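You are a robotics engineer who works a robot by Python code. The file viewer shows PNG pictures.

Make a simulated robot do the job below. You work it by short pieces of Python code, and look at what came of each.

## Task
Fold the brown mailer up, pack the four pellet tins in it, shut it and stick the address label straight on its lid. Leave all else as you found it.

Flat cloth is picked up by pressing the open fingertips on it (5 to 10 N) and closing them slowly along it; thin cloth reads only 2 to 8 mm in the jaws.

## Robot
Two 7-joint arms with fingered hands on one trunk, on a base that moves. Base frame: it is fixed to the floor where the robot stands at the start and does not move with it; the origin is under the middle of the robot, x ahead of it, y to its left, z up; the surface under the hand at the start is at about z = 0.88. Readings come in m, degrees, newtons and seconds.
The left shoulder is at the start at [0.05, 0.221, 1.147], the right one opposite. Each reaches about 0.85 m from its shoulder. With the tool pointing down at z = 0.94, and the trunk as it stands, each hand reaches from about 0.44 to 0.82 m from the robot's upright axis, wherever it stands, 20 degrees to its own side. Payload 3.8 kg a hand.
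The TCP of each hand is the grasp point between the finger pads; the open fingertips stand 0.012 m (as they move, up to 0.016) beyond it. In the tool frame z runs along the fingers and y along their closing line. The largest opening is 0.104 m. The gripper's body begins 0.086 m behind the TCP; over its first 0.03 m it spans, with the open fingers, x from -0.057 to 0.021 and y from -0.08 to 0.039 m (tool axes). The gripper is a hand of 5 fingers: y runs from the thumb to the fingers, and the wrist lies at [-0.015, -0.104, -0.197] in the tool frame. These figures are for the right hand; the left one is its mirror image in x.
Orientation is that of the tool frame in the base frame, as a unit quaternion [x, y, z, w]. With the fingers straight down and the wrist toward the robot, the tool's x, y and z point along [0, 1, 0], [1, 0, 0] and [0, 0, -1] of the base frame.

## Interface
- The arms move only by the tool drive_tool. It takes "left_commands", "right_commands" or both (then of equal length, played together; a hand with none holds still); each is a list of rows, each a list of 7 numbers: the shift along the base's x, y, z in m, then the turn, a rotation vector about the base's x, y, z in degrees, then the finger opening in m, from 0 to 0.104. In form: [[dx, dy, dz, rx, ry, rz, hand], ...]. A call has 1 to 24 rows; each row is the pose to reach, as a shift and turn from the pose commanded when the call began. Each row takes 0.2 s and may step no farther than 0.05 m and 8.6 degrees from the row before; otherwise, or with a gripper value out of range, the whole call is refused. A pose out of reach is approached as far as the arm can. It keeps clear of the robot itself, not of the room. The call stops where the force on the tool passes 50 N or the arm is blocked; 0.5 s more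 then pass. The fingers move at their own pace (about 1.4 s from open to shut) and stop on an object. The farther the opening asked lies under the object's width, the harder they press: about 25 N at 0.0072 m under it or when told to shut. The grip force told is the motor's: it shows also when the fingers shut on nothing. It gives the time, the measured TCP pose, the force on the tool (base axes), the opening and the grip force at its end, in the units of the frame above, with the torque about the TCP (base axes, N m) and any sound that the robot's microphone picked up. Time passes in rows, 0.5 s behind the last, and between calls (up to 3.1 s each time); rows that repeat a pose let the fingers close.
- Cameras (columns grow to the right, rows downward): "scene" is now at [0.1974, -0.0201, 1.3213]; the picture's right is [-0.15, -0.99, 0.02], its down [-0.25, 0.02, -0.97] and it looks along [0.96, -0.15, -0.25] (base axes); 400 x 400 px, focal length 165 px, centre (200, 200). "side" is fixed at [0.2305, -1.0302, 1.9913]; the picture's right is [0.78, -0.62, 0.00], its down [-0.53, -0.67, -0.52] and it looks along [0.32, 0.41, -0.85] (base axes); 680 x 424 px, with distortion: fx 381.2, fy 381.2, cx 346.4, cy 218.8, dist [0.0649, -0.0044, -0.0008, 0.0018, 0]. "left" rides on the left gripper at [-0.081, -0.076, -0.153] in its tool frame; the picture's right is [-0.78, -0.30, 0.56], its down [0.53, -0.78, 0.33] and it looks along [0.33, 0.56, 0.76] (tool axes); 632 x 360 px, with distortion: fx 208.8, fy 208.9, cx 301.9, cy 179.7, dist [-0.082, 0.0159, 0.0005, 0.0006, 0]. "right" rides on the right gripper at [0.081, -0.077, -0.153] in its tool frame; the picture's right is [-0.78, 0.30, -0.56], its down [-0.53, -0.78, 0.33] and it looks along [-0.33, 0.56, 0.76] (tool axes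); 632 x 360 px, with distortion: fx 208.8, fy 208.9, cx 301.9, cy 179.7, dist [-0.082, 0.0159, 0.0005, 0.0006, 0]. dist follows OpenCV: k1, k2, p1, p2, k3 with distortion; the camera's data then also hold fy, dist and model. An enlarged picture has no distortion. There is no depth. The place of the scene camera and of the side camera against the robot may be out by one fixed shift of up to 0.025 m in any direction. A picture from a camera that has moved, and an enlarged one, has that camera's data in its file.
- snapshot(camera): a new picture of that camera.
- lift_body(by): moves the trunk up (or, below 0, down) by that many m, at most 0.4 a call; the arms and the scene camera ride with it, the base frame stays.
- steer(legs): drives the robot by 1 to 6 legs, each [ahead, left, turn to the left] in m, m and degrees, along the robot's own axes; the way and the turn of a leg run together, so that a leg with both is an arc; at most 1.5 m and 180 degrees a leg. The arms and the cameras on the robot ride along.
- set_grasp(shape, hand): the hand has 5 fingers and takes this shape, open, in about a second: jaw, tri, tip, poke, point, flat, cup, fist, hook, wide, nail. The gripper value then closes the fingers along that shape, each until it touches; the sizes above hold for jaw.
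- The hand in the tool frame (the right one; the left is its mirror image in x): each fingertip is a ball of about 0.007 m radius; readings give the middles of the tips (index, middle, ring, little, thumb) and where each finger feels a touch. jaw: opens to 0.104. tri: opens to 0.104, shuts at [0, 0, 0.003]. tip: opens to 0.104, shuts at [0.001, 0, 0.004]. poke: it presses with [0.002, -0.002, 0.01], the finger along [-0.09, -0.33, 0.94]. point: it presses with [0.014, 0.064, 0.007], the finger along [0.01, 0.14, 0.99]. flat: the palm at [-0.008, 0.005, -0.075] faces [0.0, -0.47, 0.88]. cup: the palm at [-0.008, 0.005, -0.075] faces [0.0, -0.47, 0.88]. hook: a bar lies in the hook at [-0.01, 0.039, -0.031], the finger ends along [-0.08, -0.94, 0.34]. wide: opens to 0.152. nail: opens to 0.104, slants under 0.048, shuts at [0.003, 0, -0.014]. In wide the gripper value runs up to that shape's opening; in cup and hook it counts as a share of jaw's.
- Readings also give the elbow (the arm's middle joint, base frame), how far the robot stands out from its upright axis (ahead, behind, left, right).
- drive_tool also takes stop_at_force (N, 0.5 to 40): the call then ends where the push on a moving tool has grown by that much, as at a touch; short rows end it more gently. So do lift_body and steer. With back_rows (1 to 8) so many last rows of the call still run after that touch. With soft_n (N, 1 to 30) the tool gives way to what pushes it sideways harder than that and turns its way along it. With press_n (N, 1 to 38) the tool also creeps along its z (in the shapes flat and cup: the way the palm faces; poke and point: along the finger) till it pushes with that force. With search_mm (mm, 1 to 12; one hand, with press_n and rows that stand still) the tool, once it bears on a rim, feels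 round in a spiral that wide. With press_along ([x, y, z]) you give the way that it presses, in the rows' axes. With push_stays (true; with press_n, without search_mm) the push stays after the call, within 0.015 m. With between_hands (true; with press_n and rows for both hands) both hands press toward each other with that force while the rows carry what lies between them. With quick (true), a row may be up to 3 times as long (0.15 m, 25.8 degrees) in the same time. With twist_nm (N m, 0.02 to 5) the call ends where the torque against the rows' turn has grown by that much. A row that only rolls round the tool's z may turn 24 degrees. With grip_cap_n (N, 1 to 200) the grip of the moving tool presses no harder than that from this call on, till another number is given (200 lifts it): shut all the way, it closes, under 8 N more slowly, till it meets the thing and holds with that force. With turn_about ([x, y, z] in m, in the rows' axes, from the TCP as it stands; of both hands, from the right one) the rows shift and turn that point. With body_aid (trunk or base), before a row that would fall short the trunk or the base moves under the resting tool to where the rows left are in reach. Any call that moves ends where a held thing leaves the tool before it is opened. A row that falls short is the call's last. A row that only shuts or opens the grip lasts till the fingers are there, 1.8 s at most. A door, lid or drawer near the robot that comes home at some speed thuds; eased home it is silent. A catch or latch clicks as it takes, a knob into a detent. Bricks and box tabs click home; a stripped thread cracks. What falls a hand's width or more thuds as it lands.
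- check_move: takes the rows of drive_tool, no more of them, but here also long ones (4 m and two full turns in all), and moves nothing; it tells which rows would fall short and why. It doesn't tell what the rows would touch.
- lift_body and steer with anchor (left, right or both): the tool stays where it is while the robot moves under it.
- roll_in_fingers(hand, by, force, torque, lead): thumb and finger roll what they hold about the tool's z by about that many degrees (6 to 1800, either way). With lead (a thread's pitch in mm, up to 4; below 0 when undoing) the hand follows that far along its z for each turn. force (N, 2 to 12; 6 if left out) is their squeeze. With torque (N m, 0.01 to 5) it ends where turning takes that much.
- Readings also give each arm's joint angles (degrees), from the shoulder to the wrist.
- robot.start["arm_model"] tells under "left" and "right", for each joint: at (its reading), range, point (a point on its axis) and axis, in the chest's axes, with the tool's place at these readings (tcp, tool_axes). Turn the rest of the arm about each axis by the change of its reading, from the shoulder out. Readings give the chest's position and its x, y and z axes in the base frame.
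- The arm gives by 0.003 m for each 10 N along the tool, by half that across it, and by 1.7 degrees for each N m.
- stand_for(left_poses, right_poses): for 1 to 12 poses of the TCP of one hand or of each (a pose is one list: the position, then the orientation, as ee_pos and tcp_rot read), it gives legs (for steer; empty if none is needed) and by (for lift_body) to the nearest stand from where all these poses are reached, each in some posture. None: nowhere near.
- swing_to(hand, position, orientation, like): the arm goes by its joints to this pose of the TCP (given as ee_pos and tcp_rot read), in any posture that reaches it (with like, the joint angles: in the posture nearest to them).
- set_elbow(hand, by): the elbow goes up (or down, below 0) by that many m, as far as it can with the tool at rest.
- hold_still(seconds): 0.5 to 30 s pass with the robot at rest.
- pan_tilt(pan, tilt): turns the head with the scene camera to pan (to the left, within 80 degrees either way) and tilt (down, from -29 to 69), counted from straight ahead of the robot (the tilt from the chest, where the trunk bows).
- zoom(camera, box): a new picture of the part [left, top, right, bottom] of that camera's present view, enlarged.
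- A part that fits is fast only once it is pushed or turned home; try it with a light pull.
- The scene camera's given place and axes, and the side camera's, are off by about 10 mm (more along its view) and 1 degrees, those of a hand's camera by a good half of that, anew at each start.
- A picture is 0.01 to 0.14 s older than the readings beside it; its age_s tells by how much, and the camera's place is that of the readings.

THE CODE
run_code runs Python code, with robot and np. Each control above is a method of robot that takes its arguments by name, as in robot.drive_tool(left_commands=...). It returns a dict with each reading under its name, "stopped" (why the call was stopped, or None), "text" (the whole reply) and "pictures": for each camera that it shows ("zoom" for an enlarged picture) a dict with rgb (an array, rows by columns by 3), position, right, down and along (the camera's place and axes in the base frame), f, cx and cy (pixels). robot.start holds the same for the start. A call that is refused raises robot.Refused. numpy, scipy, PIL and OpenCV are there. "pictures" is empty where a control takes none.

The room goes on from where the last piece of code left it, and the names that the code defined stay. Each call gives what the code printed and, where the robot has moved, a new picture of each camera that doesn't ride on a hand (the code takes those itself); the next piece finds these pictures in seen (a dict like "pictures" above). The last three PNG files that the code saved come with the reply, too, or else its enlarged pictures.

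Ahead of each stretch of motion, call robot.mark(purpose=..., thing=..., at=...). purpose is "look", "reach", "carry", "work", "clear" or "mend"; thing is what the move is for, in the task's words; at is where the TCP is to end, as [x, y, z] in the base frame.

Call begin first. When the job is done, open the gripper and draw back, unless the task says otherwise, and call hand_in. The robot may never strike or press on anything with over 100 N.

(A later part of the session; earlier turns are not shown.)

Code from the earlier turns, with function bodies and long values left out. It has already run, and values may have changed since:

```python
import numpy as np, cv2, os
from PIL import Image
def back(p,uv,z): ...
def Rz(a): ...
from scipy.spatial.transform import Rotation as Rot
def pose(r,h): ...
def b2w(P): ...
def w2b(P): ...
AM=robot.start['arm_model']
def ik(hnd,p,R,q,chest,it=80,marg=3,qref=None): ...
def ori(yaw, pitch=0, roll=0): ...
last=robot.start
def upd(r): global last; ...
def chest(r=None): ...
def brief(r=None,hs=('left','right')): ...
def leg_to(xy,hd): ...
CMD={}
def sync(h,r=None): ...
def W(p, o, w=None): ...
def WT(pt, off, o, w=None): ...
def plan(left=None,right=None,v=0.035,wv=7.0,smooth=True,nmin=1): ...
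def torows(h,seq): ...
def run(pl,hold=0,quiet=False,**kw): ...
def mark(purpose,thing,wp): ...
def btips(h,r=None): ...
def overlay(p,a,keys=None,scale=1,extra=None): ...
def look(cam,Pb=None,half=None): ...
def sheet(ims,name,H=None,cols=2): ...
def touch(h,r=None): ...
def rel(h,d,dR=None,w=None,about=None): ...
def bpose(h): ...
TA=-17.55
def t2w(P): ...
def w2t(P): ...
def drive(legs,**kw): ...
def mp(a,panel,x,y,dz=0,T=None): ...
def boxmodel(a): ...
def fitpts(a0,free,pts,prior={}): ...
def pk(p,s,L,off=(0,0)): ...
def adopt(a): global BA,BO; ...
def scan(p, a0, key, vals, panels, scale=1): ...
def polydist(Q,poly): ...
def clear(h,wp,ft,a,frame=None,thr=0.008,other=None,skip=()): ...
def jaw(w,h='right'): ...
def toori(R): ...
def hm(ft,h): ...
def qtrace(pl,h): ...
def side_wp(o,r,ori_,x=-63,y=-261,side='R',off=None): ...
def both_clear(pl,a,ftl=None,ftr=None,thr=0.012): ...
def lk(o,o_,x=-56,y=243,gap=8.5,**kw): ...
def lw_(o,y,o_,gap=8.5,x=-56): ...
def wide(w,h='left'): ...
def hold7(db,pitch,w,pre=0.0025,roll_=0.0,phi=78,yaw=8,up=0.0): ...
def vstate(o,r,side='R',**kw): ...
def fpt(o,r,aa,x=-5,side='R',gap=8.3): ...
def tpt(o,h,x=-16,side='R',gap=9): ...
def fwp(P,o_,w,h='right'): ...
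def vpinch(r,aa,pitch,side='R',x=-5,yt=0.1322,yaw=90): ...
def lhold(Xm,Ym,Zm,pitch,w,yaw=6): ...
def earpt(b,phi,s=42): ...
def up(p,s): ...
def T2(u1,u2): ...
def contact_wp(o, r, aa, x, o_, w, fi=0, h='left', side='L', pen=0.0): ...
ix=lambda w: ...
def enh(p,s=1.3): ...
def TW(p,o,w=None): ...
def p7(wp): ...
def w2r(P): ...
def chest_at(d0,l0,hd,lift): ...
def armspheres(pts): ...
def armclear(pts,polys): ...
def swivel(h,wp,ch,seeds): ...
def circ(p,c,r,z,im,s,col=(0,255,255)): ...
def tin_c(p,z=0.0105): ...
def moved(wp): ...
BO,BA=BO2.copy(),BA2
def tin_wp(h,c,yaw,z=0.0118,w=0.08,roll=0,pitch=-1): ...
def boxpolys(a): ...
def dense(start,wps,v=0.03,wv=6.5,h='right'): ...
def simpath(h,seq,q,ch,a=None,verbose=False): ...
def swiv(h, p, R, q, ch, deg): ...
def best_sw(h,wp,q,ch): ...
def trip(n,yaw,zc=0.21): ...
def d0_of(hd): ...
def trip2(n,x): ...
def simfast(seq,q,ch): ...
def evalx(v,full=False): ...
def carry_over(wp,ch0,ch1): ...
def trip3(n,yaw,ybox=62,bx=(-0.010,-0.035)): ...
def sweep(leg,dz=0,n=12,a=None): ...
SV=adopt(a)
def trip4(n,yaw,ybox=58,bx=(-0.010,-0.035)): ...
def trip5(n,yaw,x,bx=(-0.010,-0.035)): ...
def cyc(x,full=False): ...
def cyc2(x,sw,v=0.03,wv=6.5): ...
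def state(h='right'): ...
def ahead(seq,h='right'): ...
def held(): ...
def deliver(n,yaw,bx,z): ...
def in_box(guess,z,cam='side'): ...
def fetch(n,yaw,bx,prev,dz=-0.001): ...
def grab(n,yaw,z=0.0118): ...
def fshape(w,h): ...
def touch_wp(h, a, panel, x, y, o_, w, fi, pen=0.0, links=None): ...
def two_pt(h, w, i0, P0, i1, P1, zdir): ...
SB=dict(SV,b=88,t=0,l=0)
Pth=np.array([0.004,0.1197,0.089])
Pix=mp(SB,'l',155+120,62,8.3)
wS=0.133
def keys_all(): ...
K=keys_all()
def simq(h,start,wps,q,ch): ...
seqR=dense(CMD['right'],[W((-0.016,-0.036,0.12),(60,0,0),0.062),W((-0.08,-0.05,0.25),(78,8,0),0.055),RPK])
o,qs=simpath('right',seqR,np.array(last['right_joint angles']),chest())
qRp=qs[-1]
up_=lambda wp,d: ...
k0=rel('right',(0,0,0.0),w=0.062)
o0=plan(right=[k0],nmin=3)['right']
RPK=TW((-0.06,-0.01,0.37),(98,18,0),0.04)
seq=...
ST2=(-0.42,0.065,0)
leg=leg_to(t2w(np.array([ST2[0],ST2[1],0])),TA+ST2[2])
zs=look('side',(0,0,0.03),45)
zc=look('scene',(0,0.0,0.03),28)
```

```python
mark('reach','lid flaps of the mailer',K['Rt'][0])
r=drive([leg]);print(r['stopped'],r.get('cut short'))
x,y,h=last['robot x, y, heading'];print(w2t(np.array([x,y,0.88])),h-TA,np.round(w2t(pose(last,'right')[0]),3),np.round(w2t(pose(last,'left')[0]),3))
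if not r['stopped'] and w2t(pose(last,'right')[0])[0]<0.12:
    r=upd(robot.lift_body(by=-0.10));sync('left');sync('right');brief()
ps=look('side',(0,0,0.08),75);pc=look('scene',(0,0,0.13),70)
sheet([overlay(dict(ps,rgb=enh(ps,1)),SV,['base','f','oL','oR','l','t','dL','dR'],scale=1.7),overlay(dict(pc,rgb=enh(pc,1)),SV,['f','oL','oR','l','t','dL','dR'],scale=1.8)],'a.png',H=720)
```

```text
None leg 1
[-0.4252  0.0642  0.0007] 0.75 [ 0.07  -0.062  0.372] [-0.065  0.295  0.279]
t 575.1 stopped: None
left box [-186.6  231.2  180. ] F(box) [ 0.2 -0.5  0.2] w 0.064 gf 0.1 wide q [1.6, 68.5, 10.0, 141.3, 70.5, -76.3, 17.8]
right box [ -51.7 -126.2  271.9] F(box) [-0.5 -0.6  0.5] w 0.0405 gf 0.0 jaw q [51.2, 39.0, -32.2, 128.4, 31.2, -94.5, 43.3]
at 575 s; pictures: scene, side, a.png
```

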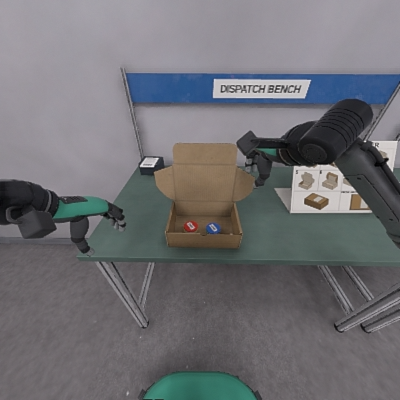

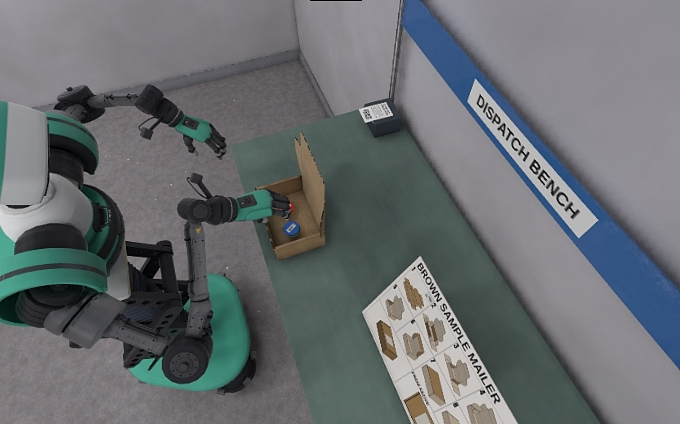

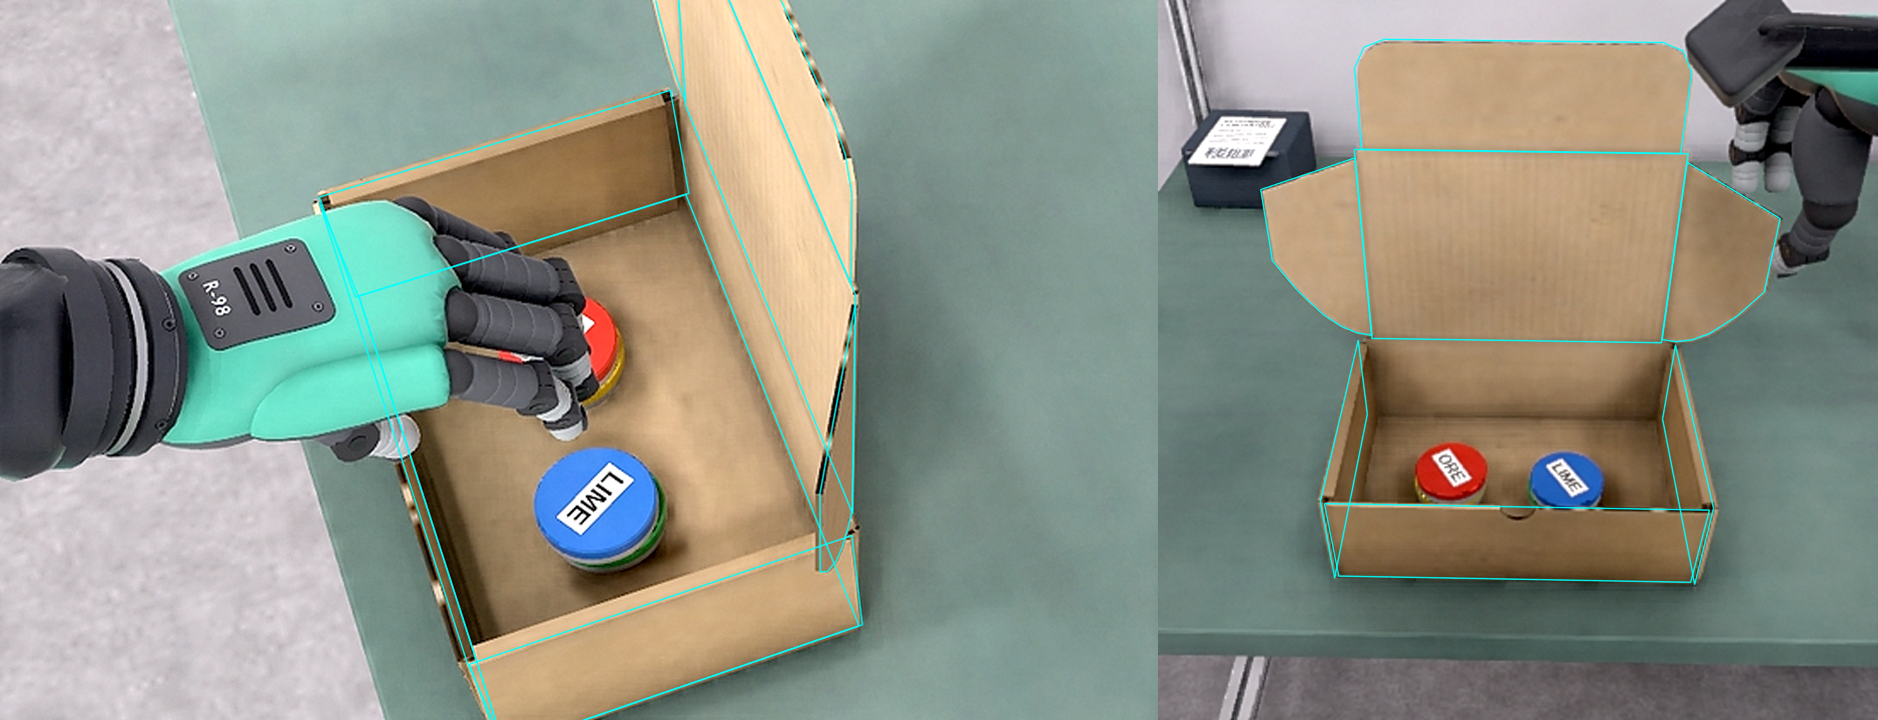

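```python
def runk(pl,hold=0,quiet=False,**kw):
    pl={h:s+[s[-1]]*hold for h,s in pl.items()}
    n=len(next(iter(pl.values()))); k=int(np.ceil(n/24)); cuts=np.round(np.linspace(0,n,k+1)).astype(int)
    for i,j in zip(cuts,cuts[1:]):
        r=upd(robot.drive_tool(**{h+'_commands':torows(h,s[i:j]) for h,s in pl.items()},**kw))
        for h,s in pl.items():
            CMD[h]=list(s[j-1])
            if r['stopped']: sync(h)
        if r['stopped']: break
    if not quiet: brief(hs=tuple(pl))
    return r
def pathclear(pl,states,thr=0.01):
    n=len(next(iter(pl.values())))
    for i in range(n):
        cur={h:(pl[h][i] if h in pl else CMD[h]) for h in('left','right')};a=states(i/max(n-1,1)) if callable(states) else states;out={}
        for h in pl:
            o='left' if h=='right' else 'right';c=clear(h,cur[h],fshape(cur[h][2],h),a,thr=thr,other=(o,cur[o],fshape(cur[o][2],o)))
            if c: out[h]=c
        if out: print(i,out)
LS=K['LS'];wS=LS[2];L1=up_(LS,(-0.075,0.02,0.04));L2=up_(LS,(-0.012,0,0.018));L3=up_(LS,(0,0,0.004))
R0=touch_wp('right',dict(SV,t=0),'t',308+60,2,(8,25,0),0.05,1,links=('index','middle'),pen=-0.008)[0]
R1=up_(R0,(-0.075,-0.05,0.068));R2=up_(R0,(-0.004,-0.004,0.062))
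pl=plan(left=[L1,L2,L3],right=[R1,R2,R0],v=0.028);qtrace(pl,'left');qtrace(pl,'right');pathclear(pl,SV)
```

```text
left 11 rows worst 0.0149 qmin [  8  29 -33 110 -21 -71  20] qmax [ 20  68   1 142  64 -27  37] end [ 20  29 -33 110 -21 -27  37] maxstep 17.0
right 11 rows worst 0.0001 qmin [ 56  13 -49  89  16 -98  40] qmax [ 74  35 -34 126  30 -78  43] end [ 68  14 -49  91  16 -78  43] maxstep 8.0
10 {'left': {'middle3-l': 7, 'ring3-l': 5, 'thumb3-oL': 5, 'thumb3-iL': 5}, 'right': {'little3-t': 8, 'index2-t': 8, 'index3-t': 8}}
at 575 s; pictures: none, as the robot has not moved
```

```python
L0_=W((-0.10,0.18,0.185),(-23,14,3),0.085);L1=[up_(LS,(-0.045,0.015,0.036))[0],Rz(BA)@ori(-19,42,12),0.112]
pl=plan(left=[L0_,L1,L2,L3],right=[R1,R2,R0],v=0.028);qtrace(pl,'left');qtrace(pl,'right');pathclear(pl,SV)
o,_=simpath('left',pl['left'],np.array(last['left_joint angles']),chest())
if o[:,0].max()<0.002:
    mark('reach','tuck flap of the mailer lid',R0)
    r=runk(pl);print(np.round(btips('left')*1000,1));print(np.round(btips('right')*1000,1))
    z1=look('left',(0.004,0.12,0.085),60);z2=look('scene',(0.04,0.08,0.14),50);z3=look('side',(0.07,0.05,0.2),60);z4=look('right',(0.1,0.0,0.29),110)
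    sheet([enh(z1),enh(z2),enh(z3),enh(z4)],'a.png',H=480)
```

```text
left 11 rows worst 0.0001 qmin [ 11  28 -34 110 -20 -72  22] qmax [ 27  70  -1 140  66 -27  35] end [ 19  28 -32 110 -20 -27  35] maxstep 11.0
right 11 rows worst 0.0001 qmin [ 56  13 -49  89  16 -98  40] qmax [ 74  35 -34 126  30 -78  43] end [ 68  14 -49  91  16 -78  43] maxstep 8.0
10 {'left': {'middle3-l': 7, 'ring3-l': 5, 'thumb3-oL': 5, 'thumb3-iL': 5}, 'right': {'little3-t': 8, 'index2-t': 8, 'index3-t': 8}}
t 578.0 stopped: None
left box [ 40.2  94.1 142.4] F(box) [ 0.2 -0.  -0.2] w 0.1149 gf 0.0 wide q [17.9, 26.7, -30.6, 110.1, -18.6, -26.2, 31.7]
right box [ 89.6   8.4 282.9] F(box) [-0.3 -0.2 -0.2] w 0.0488 gf 0.0 jaw q [67.9, 14.0, -48.2, 90.5, 16.3, -77.8, 42.8]
  > left joints allow a turn about the tool's z of: [80.0, -30.0]
  > right joints allow a turn about the tool's z of: [100.0, -110.0]
[[ 72.2  63.2 191.6]
 [ 78.   78.2 196.8]
 [ 79.6  94.8 203.6]
 [ 66.1 111.5 217.2]
 [  4.7 119.7  93.2]]
[[119.3  19.  292.2]
 [121.8   1.8 293. ]
 [121.7 -14.6 295.6]
 [121.2 -30.1 307.8]
 [ 60.8   3.8 266.7]]
at 578 s; pictures: scene, side, a.png
```

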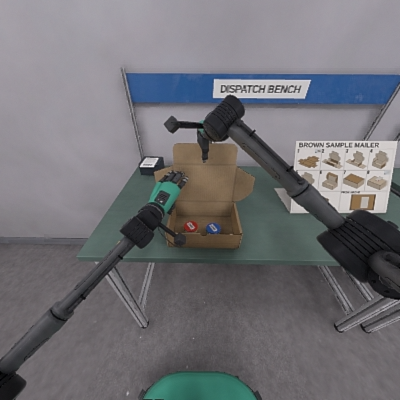

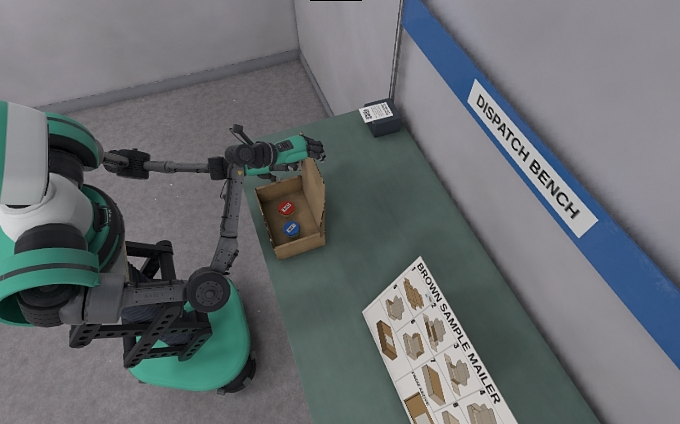

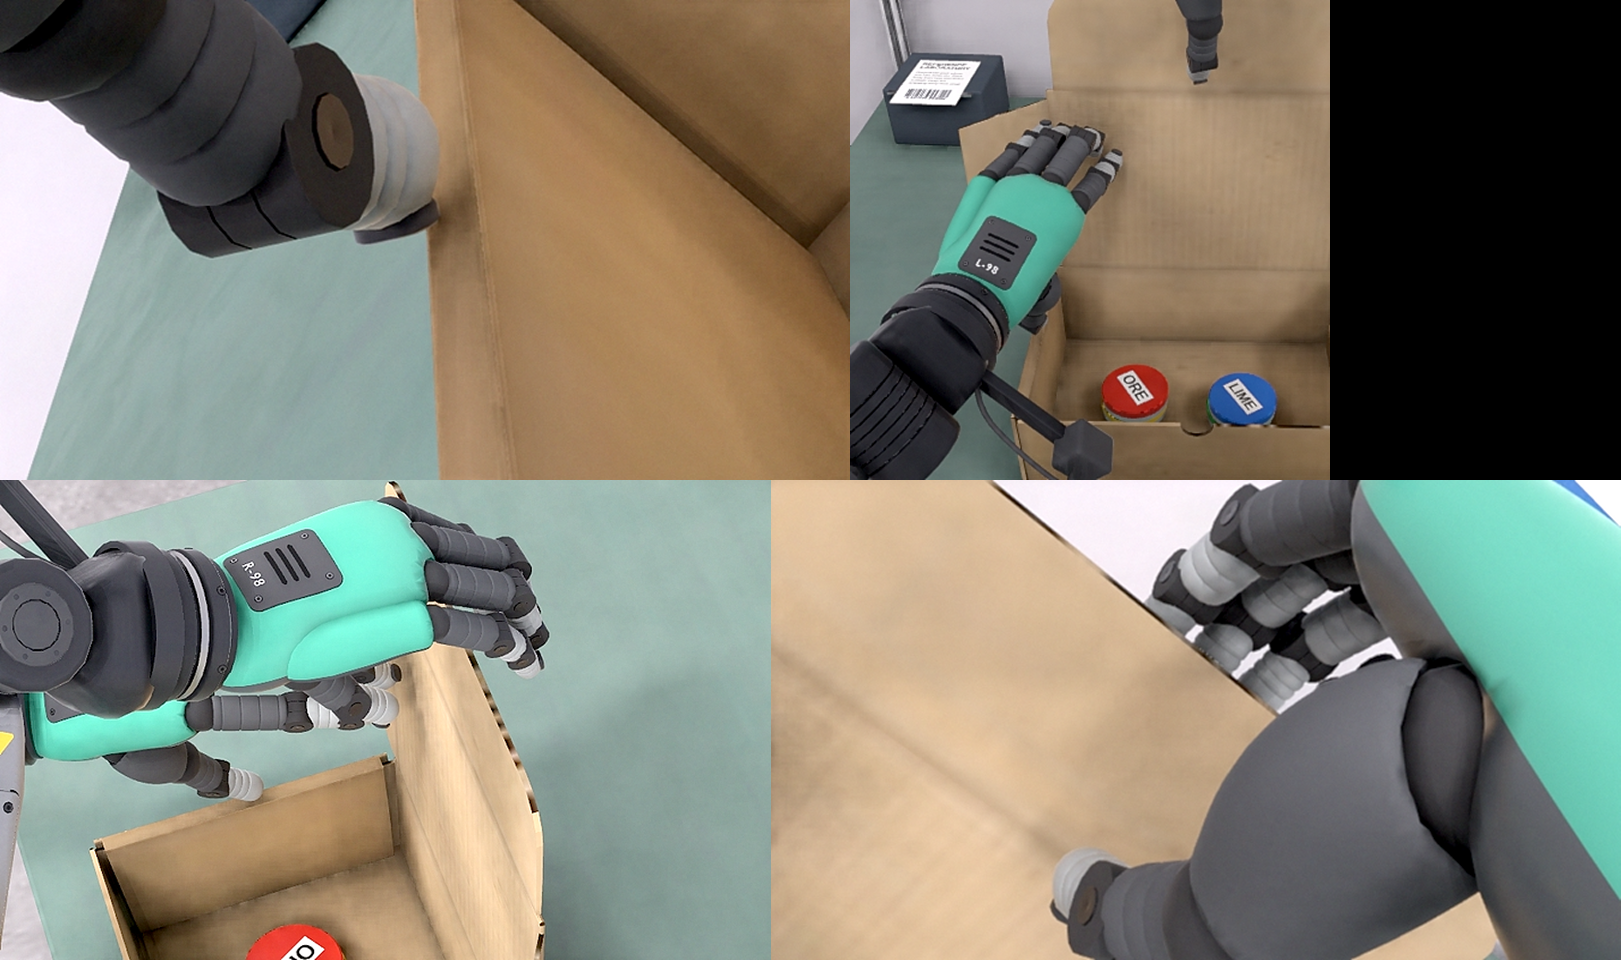

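```python
s_=480/357
print([np.round(w2b(back(z1,(u/s_,240/s_),BO[2]+0.0812))*1000,1) for u in(430,489)])
L4=up_(LS,(0,0,-0.012))
mark('work','hold the mailer down and prop its lid',L4)
r=runk(plan(left=[L4],v=0.005),stop_at_force=20);print(np.round(btips('left')*1000,1),touch('left'))
z1=look('left',(0.004,0.12,0.085),60);z3=look('side',(0.04,0.09,0.13),35)
sheet([enh(z1),enh(z3)],'a.png',H=480)
```

```text
[array([  9.1, 122.5,  81.2]), array([ -1.7, 113.2,  81.2])]
t 579.4 stopped: None
left box [ 36.1  92.3 137.6] F(box) [-3.9 -0.5 17.8] w 0.1141 gf 0.1 wide q [17.2, 26.5, -30.7, 109.9, -19.0, -26.2, 31.5]
  > left_touch: [-, -, -, -, [-0.0004, -0.0677, 0.0059]]
  > left joints allow a turn about the tool's z of: [80.0, -30.0]
[[ 68.5  61.1 186.3]
 [ 74.3  76.1 191.5]
 [ 76.   92.5 198.4]
 [ 62.6 109.2 212.3]
 [  5.7 118.5  91.6]] [None, None, None, None, [5.3, 117.9, 82.7]]
at 579 s; pictures: scene, side, a.png
```

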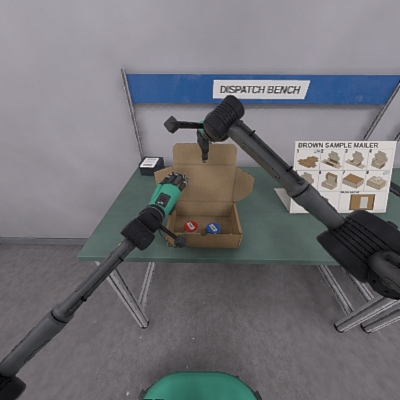

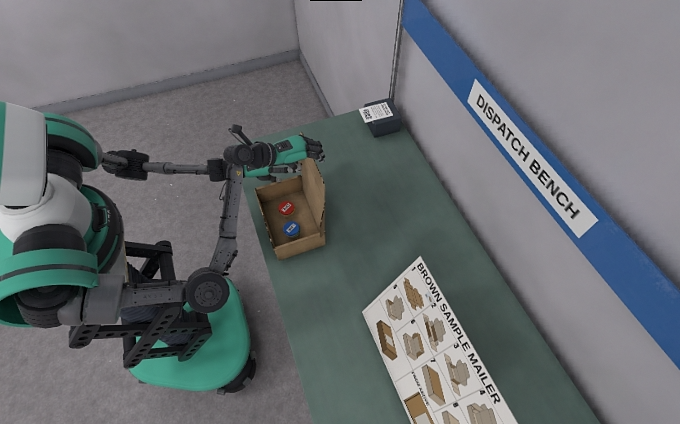

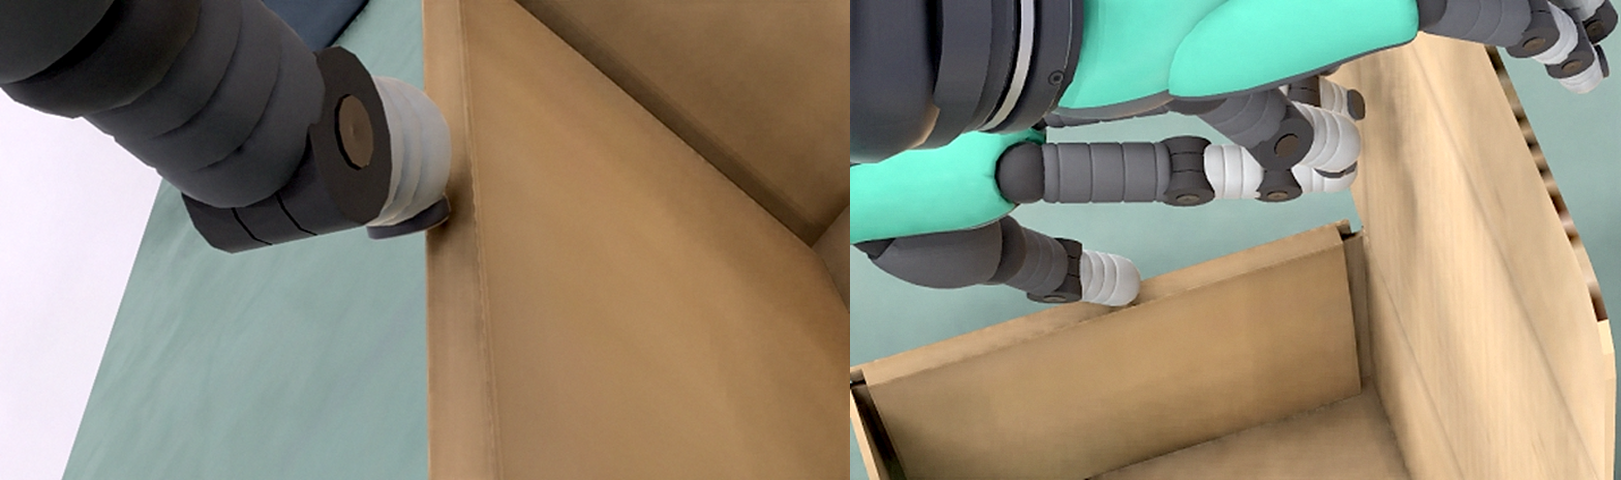

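```python
SB=dict(SV,b=89.5,l=0)
Rt=[touch_wp('right',dict(SB,t=t),'t',308+59,2,(8,25-0.1*t,0),0.05,1,links=('index','middle'))[0] for t in(0,15,30,45,60,72,85)]
pl=plan(right=Rt,v=0.009);pathclear(pl,lambda s:dict(SB,t=max(0,(s-0.2)/0.8*85)),thr=0.004)
mark('work','fold the tuck flap of the mailer',Rt[-1])
r=runk(plan(right=Rt[:3],v=0.009),stop_at_force=11);brief(hs=('left',));print(touch('right'),touch('left'))
z2=look('scene',(0.04,0.0,0.17),70);z3=look('side',(0.04,0.0,0.16),75);z4=look('right')
a=dict(SB,t=30)
sheet([overlay(dict(z2,rgb=enh(z2,1)),a,['l','t','dL','dR','f'],1.5),overlay(dict(z3,rgb=enh(z3,1)),a,['l','t','base'],1.4)],'a.png',H=600)
```

```text
2 {'right': {'little3-t': 0, 'ring3-t': 3, 'middle3-t': 2, 'index2-t': 0, 'index3-t': -1}}
3 {'right': {'little3-t': -1, 'ring3-t': 0, 'middle3-t': -2, 'index2-t': -2, 'index3-t': -4}}
4 {'right': {'little3-t': 2, 'ring3-t': 1, 'middle3-t': -1, 'index2-t': 1, 'index3-t': -3}}
5 {'right': {'ring3-t': 2, 'middle3-t': -1, 'index3-t': -3}}
6 {'right': {'ring3-t': 3, 'middle3-t': 0, 'index3-t': -2}}
7 {'right': {'ring3-t': 4, 'middle3-t': 0, 'index3-t': -2}}
8 {'right': {'middle3-t': 0, 'index3-t': -1}}
9 {'right': {'middle3-t': 0, 'index3-t': -1}}
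10 {'right': {'middle3-t': 0, 'index3-t': 0}}
11 {'right': {'middle3-t': 0, 'index3-t': 0}}
12 {'right': {'middle3-t': 0, 'index3-t': 0}}
t 582.2 stopped: None
right box [ 30.8   8.  283.5] F(box) [ 2.8 -0.3  1.5] w 0.0497 gf 0.0 jaw q [64.9, 16.1, -47.5, 103.1, 17.1, -88.3, 45.2]
  > left_touch: [-, [0.0147, 0.0682, 0.0086], -, -, -]
  > right_touch: [[0.0084, 0.027, 0.0024], -, -, -, -]
  > right joints allow a turn about the tool's z of: [50.0, -150.0]
t 582.2 stopped: None
left box [ 38.7  93.8 125.3] F(box) [-2.5 -0.9  0. ] w 0.1176 gf 0.1 wide q [15.7, 25.2, -29.6, 108.5, -21.1, -23.4, 32.1]
  > left_touch: [-, [0.0147, 0.0682, 0.0086], -, -, -]
  > right_touch: [[0.0084, 0.027, 0.0024], -, -, -, -]
  > right joints allow a turn about the tool's z of: [50.0, -150.0]
[[55.3, 19.9, 291.4], None, None, None, None] [None, [84.8, 80.4, 176.7], None, None, None]
at 582 s; pictures: scene, side, a.png
```

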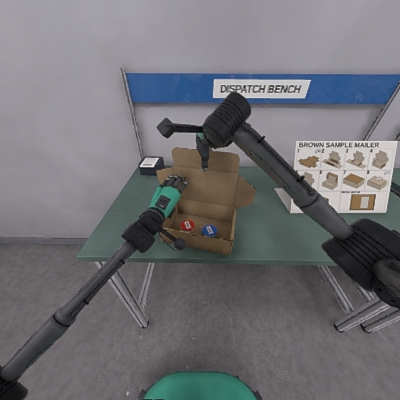

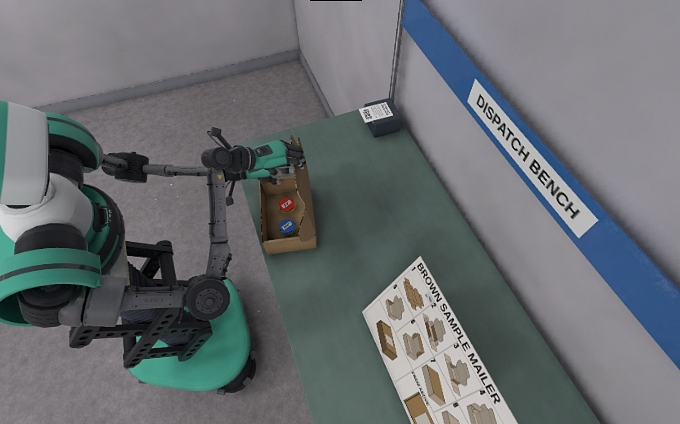

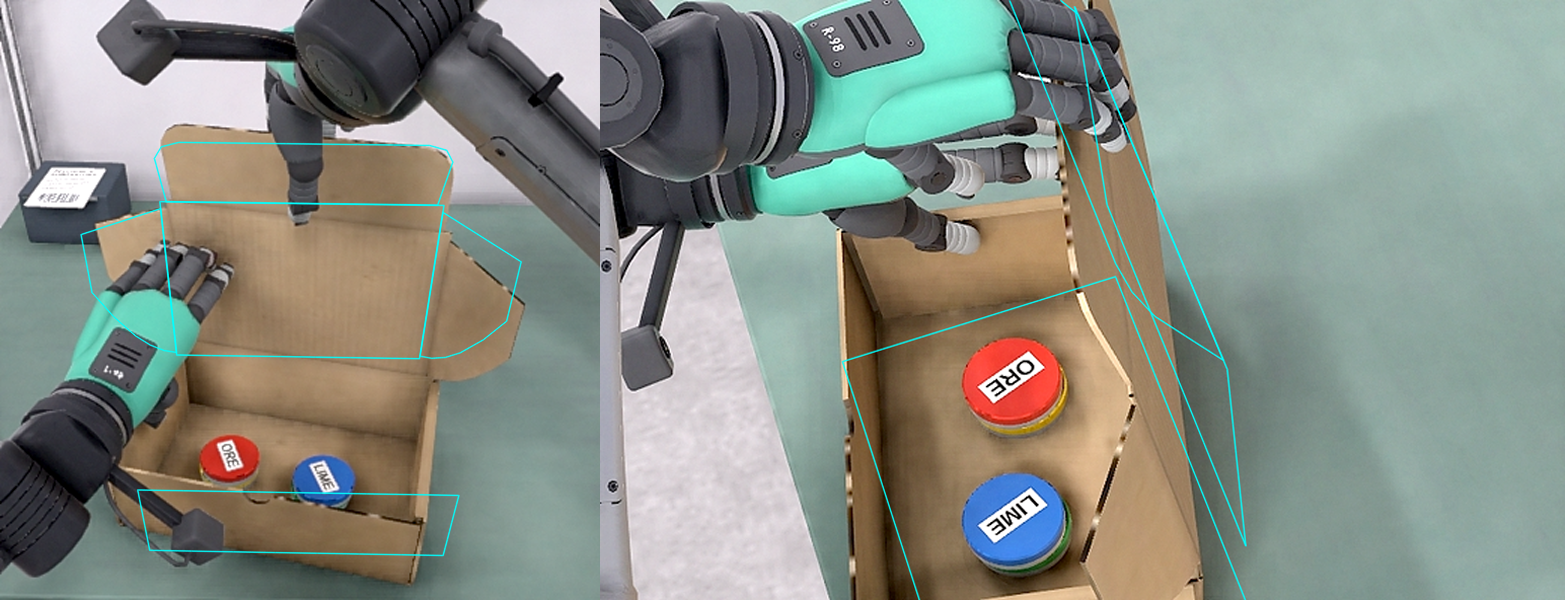

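```python
ps=look('side',(0.0,-0.01,0.1),72);pc=look('scene',(0.0,0,0.14),78);pl_=look('left');pr=look('right')
Image.fromarray(enh(ps,2.2)).save('a.png');Image.fromarray(enh(pc,2.6)).save('b.png');sheet([up(pl_,1.4),up(pr,1.4)],'c.png')
print(np.round(btips('left')*1000,1));print(np.round(btips('right')*1000,1))
```

```text
[[ 70.5  62.9 174.8]
 [ 75.7  79.  179.3]
 [ 77.   92.4 186.3]
 [ 64.5 111.1 200.2]
 [  1.4 119.9  75.7]]
[[ 61.   18.7 291.4]
 [ 63.5   1.5 292.1]
 [ 63.5 -14.9 294.8]
 [ 63.6 -30.3 307.1]
 [  1.4   3.4 268.7]]
at 582 s; pictures: a.png, b.png, c.png
```

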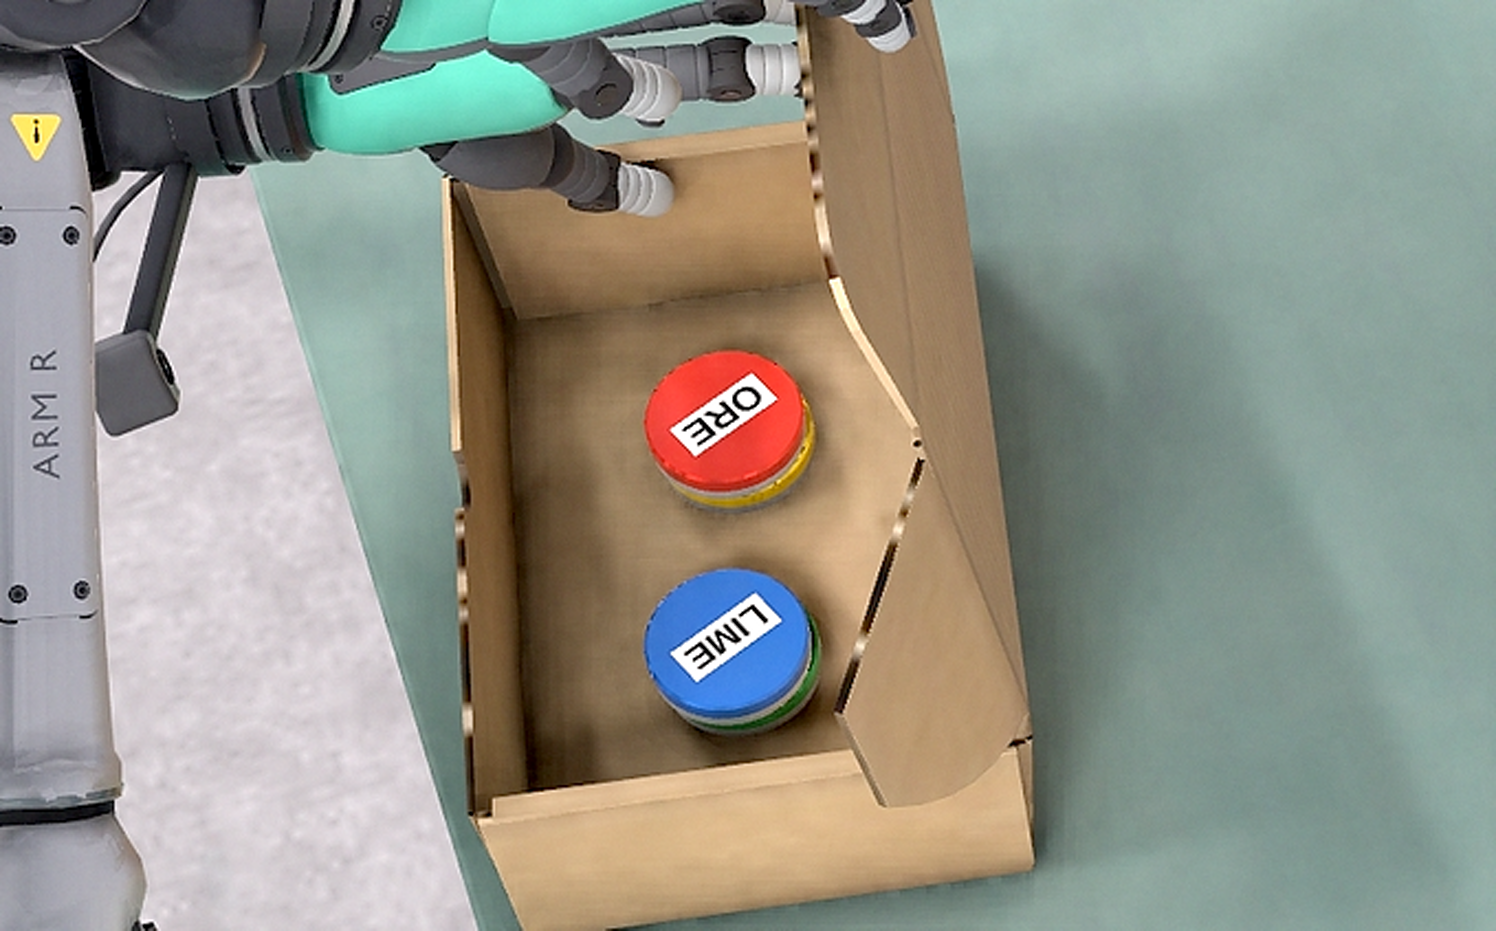

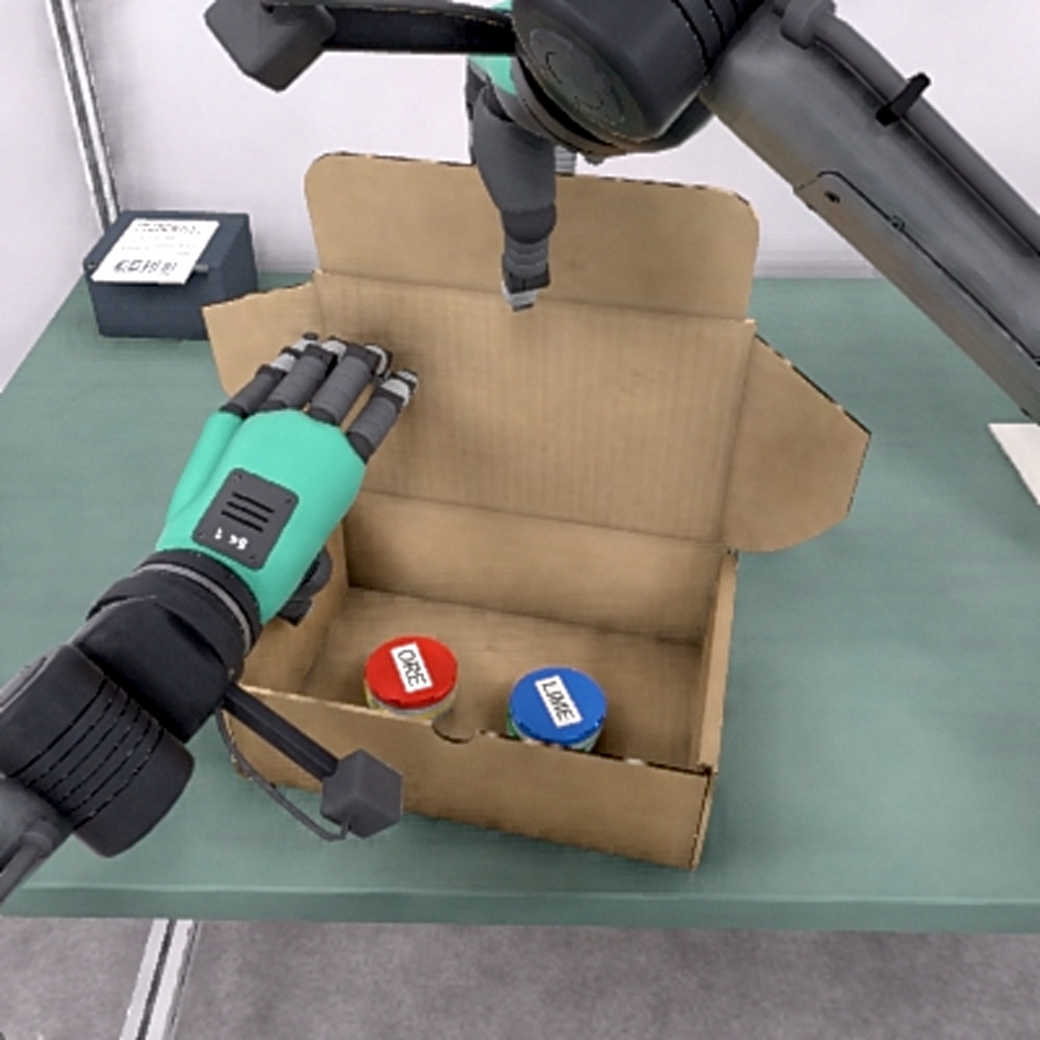

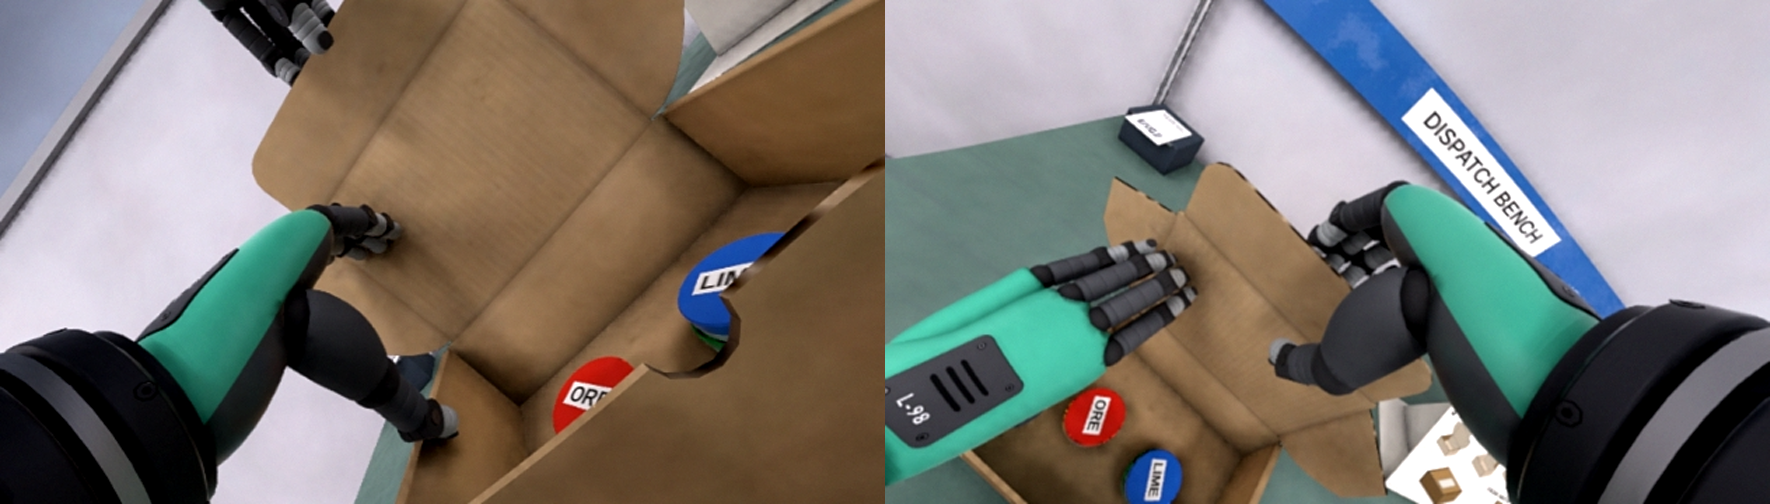

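```python
P1=pk(ps,2.2,[(1033,868,'base',79.5,-122),(1031,742,'oR',79.5,-198.5),(479,819,'oR',-79.5,-198.5),(446,181,'f',-154.5,118.5),(918,441,'l',308,-109),(840,713,'dR',278,-178),(884,805,'dR',222,-178),(836,280,'t',380,-86)])
P2=pk(pc,2.6,[(696,867,'base',-79.5,-122),(712,768,'oR',-79.5,-198.5),(868,435,'dR',278,-178),(205,308,'dL',278,178),(754,322,'l',308,-110),(314,271,'l',308,110),(722,190,'t',380,-86),(338,153,'t',380,86),(850,512,'dR',222,-178)])
a=fitpts(dict(SV,b=89,t=10,yaw=-10),['x','y','yaw','b','l','t','f','dR','dL'],P1+P2)
a2=fitpts(dict(a),['z','pitch','roll','x','y','yaw','b','l','t'],P1+P2,prior={'z':5,'pitch':5,'roll':5})
print(np.round(w2t(b2w(boxmodel(a)['base']))*1000))
```

```text
{'x': -2.0, 'y': 12.4, 'yaw': -12.4, 'b': 86.1, 'l': 10.7, 't': 7.6, 'f': 85.9, 'dR': 30.7, 'dL': 1.4} err [ 3.1  3.2  2.2  0.2  1.   0.6  1.7 14.5  1.6  1.4  0.9  1.7  0.4  0.7  0.6  0.7  4.1]
{'z': 1.5, 'pitch': 0.8, 'roll': -0.1, 'x': -3.2, 'y': 12.1, 'yaw': -12.5, 'b': 85.3, 'l': 12.7, 't': 7.2} err [ 2.2  3.5  1.2  1.4  0.8  0.5  1.9 14.8  1.   0.9  1.2  1.4  0.6  0.7  0.8  0.8  3.6]
[[ 16. -25.   1.]
 [171. -59.   1.]
 [224. 180.   1.]
 [ 70. 214.   1.]]
at 582 s; pictures: none, as the robot has not moved
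```

```python
SV=adopt(a);sync('left');sync('right');CMD['left'][2]=0.119;CMD['right'][2]=0.05
print(np.round(btips('left')*1000,1),np.round(btips('right')*1000,1),toori(bpose('left')[1]),toori(bpose('right')[1]))
SP=dict(SV,b=87,l=8,t=0);SF=dict(SV,b=86,l=6,t=2)
def inner_wp(h,a,panel,x,y,o_,w,fi,gap=8.6): return WT(mp(a,panel,x,y,gap),fshape(w,h)[fi],o_,w)
LS2=inner_wp('left',SP,'l',308-14,12,(-3,57,3),0.085,1);print(np.round(w2b(LS2[0]+wide(0.085)@LS2[1].T)*1000),clear('left',LS2,wide(0.085),SP,thr=0.006))
La=rel('left',(-0.012,-0.012,0.014),w=0.112);Lb=up_(LS2,(-0.012,0.008,-0.006))
Rb=touch_wp('right',SF,'t',308+59,6,(3,22,0),0.045,1,links=('index','middle'),pen=-0.002)[0]
pl=plan(left=[La,Lb,LS2],right=[Rb],v=0.014);qtrace(pl,'left');qtrace(pl,'right');pathclear(pl,lambda s:dict(SV,l=11-5*min(1,2*s),t=7.5-5.5*min(1,2*s)),thr=0.006)
TH=(0,12,25,38,50)
Rt=[touch_wp('right',dict(SP,t=t),'t',308+59-0.04*t,6,(3,22-0.4*t,0),0.045,1,links=('index','middle'))[0] for t in TH]
for t,wp in zip(TH,Rt): print(t,np.round(w2b(wp[0])*1000),clear('right',wp,jaw(0.045),dict(SP,t=t),thr=0.02,other=('left',LS2,wide(0.085)),skip=('index3','middle3','ring3','little3','index2','middle2','ring2','little2')),clear('left',LS2,wide(0.085),dict(SP,t=t),thr=0.008,skip=('index3','middle3','ring3')))
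```

```text
[[ 59.9  65.  174.8]
 [ 61.5  81.8 179.3]
 [ 59.9  95.1 186.3]
 [ 43.6 110.7 200.2]
 [-19.9 105.8  75.7]] [[ 60.1  19.7 291.4]
 [ 66.3   3.5 292.1]
 [ 69.8 -12.5 294.8]
 [ 73.2 -27.6 307.1]
 [  5.2  -8.  268.7]] [-4.6 52.8 15.8] [20.4 22.  -0. ]
[[ 61.  -5. 218.]
 [ 62.  12. 219.]
 [ 60.  29. 223.]
 [ 45.  44. 231.]
 [  6.   8. 135.]] {'ring3-l': 2, 'middle3-l': 0, 'index3-l': 2, 'middle3-t': 6, 'ring3-t': 6}
left 8 rows worst 0.0 qmin [ 13   9 -31 110 -28 -28  32] qmax [ 16  26 -30 114 -21 -26  36] end [ 16   9 -31 110 -28 -28  35] maxstep 3.0
right 8 rows worst 0.0 qmin [ 66   6 -52  90   6 -97  47] qmax [ 71  15 -48 101  15 -90  56] end [ 71   6 -52  90   6 -97  56] maxstep 2.0
0 {'right': {'index3-t': 5}}
1 {'right': {'middle3-t': 6, 'index2-t': 5, 'index3-t': 1}}
2 {'right': {'little3-t': 5, 'ring3-t': 5, 'middle3-t': 1, 'index2-t': 1, 'index3-t': -3}}
3 {'right': {'little3-t': 0, 'ring2-t': 4, 'ring3-t': 0, 'middle3-t': -3, 'index2-t': -3, 'middle2-t': 4, 'index3-t': -7}}
4 {'right': {'little3-t': -2, 'ring2-t': 3, 'ring3-t': -2, 'middle3-t': -4, 'index2-t': -4, 'middle2-t': 2, 'index3-t': -7}}
5 {'right': {'little3-t': -1, 'ring2-t': 5, 'ring3-t': 0, 'middle3-t': -1, 'index2-t': -1, 'middle2-t': 5, 'index3-t': -4}}
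6 {'right': {'little3-t': 0, 'ring3-t': 2, 'middle3-t': 1, 'index2-t': 2, 'index3-t': -1}}
7 {'left': {'middle2-other': 0, 'middle1-other': 0}, 'right': {'little3-t': 1, 'ring3-t': 4, 'middle3-t': 3, 'index2-t': 5, 'index3-t': 2, 'thumb3-other': 0}}
0 [ 45.  16. 287.] {'index1-t': 19, 'thumb2-other': 8, 'thumb3-other': -1} {'middle2-l': 7, 'middle2-t': 7}
12 [ 31.  16. 288.] {'thumb2-other': 11, 'thumb3-other': 2} {'middle2-l': 7, 'middle2-t': 7}
25 [ 18.  16. 287.] {'thumb2-other': 13, 'thumb3-other': 3} {'middle2-l': 7, 'middle2-t': 6}
38 [  6.  16. 283.] {'thumb2-other': 15, 'thumb3-other': -1} {'middle2-l': 7, 'middle2-t': 4}
50 [ -3.  16. 277.] {'thumb2-other': 16, 'thumb3-other': -4} {'middle2-l': 7, 'little3-t': 7, 'ring2-t': 5, 'middle1-t': 2, 'middle2-t': 2}
at 582 s; pictures: none, as the robot has not moved
```

```python
Rb=touch_wp('right',SF,'t',308+59,6,(6,15,0),0.045,1,links=('index','middle'),pen=-0.002)[0]
pR=plan(right=[Rb],v=0.012,wv=5)['right'];pL=[list(CMD['left'])]*2+plan(left=[La,Lb,LS2],v=0.017)['left'];n=max(len(pL),len(pR))
pl={'left':pL+[pL[-1]]*(n-len(pL)),'right':pR+[pR[-1]]*(n-len(pR))}
mark('mend','prop the mailer lid under the tuck crease',LS2)
r=runk(pl);print(np.round(btips('left')*1000,1),touch('left'),touch('right'))
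ps=look('side',(0.0,-0.01,0.1),72);pc=look('scene',(0.0,0,0.14),78)
print('l',scan(ps,SF,'l',np.arange(-5,15,.5),['l','dR','t']))
sheet([overlay(dict(pc,rgb=enh(pc,1)),SF,['l','t','dL','dR','f'],1.6),overlay(dict(ps,rgb=enh(ps,1)),SF,['l','t','dR','oR'],1.5)],'a.png',H=640)
```

```text
t 585.0 stopped: None
left box [ 31.3   4.9 177.7] F(box) [ 0.7 -0.4 -0.2] w 0.0842 gf 0.1 wide q [18.2, 11.9, -33.5, 109.5, -30.7, -30.4, 41.9]
right box [ 53.5  13.7 288.6] F(box) [ 0.6 -0.8  0.6] w 0.0445 gf 0.1 jaw q [74.0, 7.1, -50.5, 86.6, 15.6, -97.7, 53.5]
  > right_touch: [[0.007, 0.0225, 0.0031], -, -, -, -]
  > left joints allow a turn about the tool's z of: [150.0, -20.0]
  > right joints allow a turn about the tool's z of: [40.0, -120.0]
[[ 62.4  -5.  217.4]
 [ 62.3  11.7 216.5]
 [ 60.2  28.6 221.3]
 [ 47.6  44.4 231.8]
 [  6.7   7.8 134.5]] None [[75.2, 23.0, 291.5], None, None, None, None]
l [(5.5, 2.11), (6.5, 2.08), (6.0, 2.08)]
at 585 s; pictures: scene, side, a.png
```

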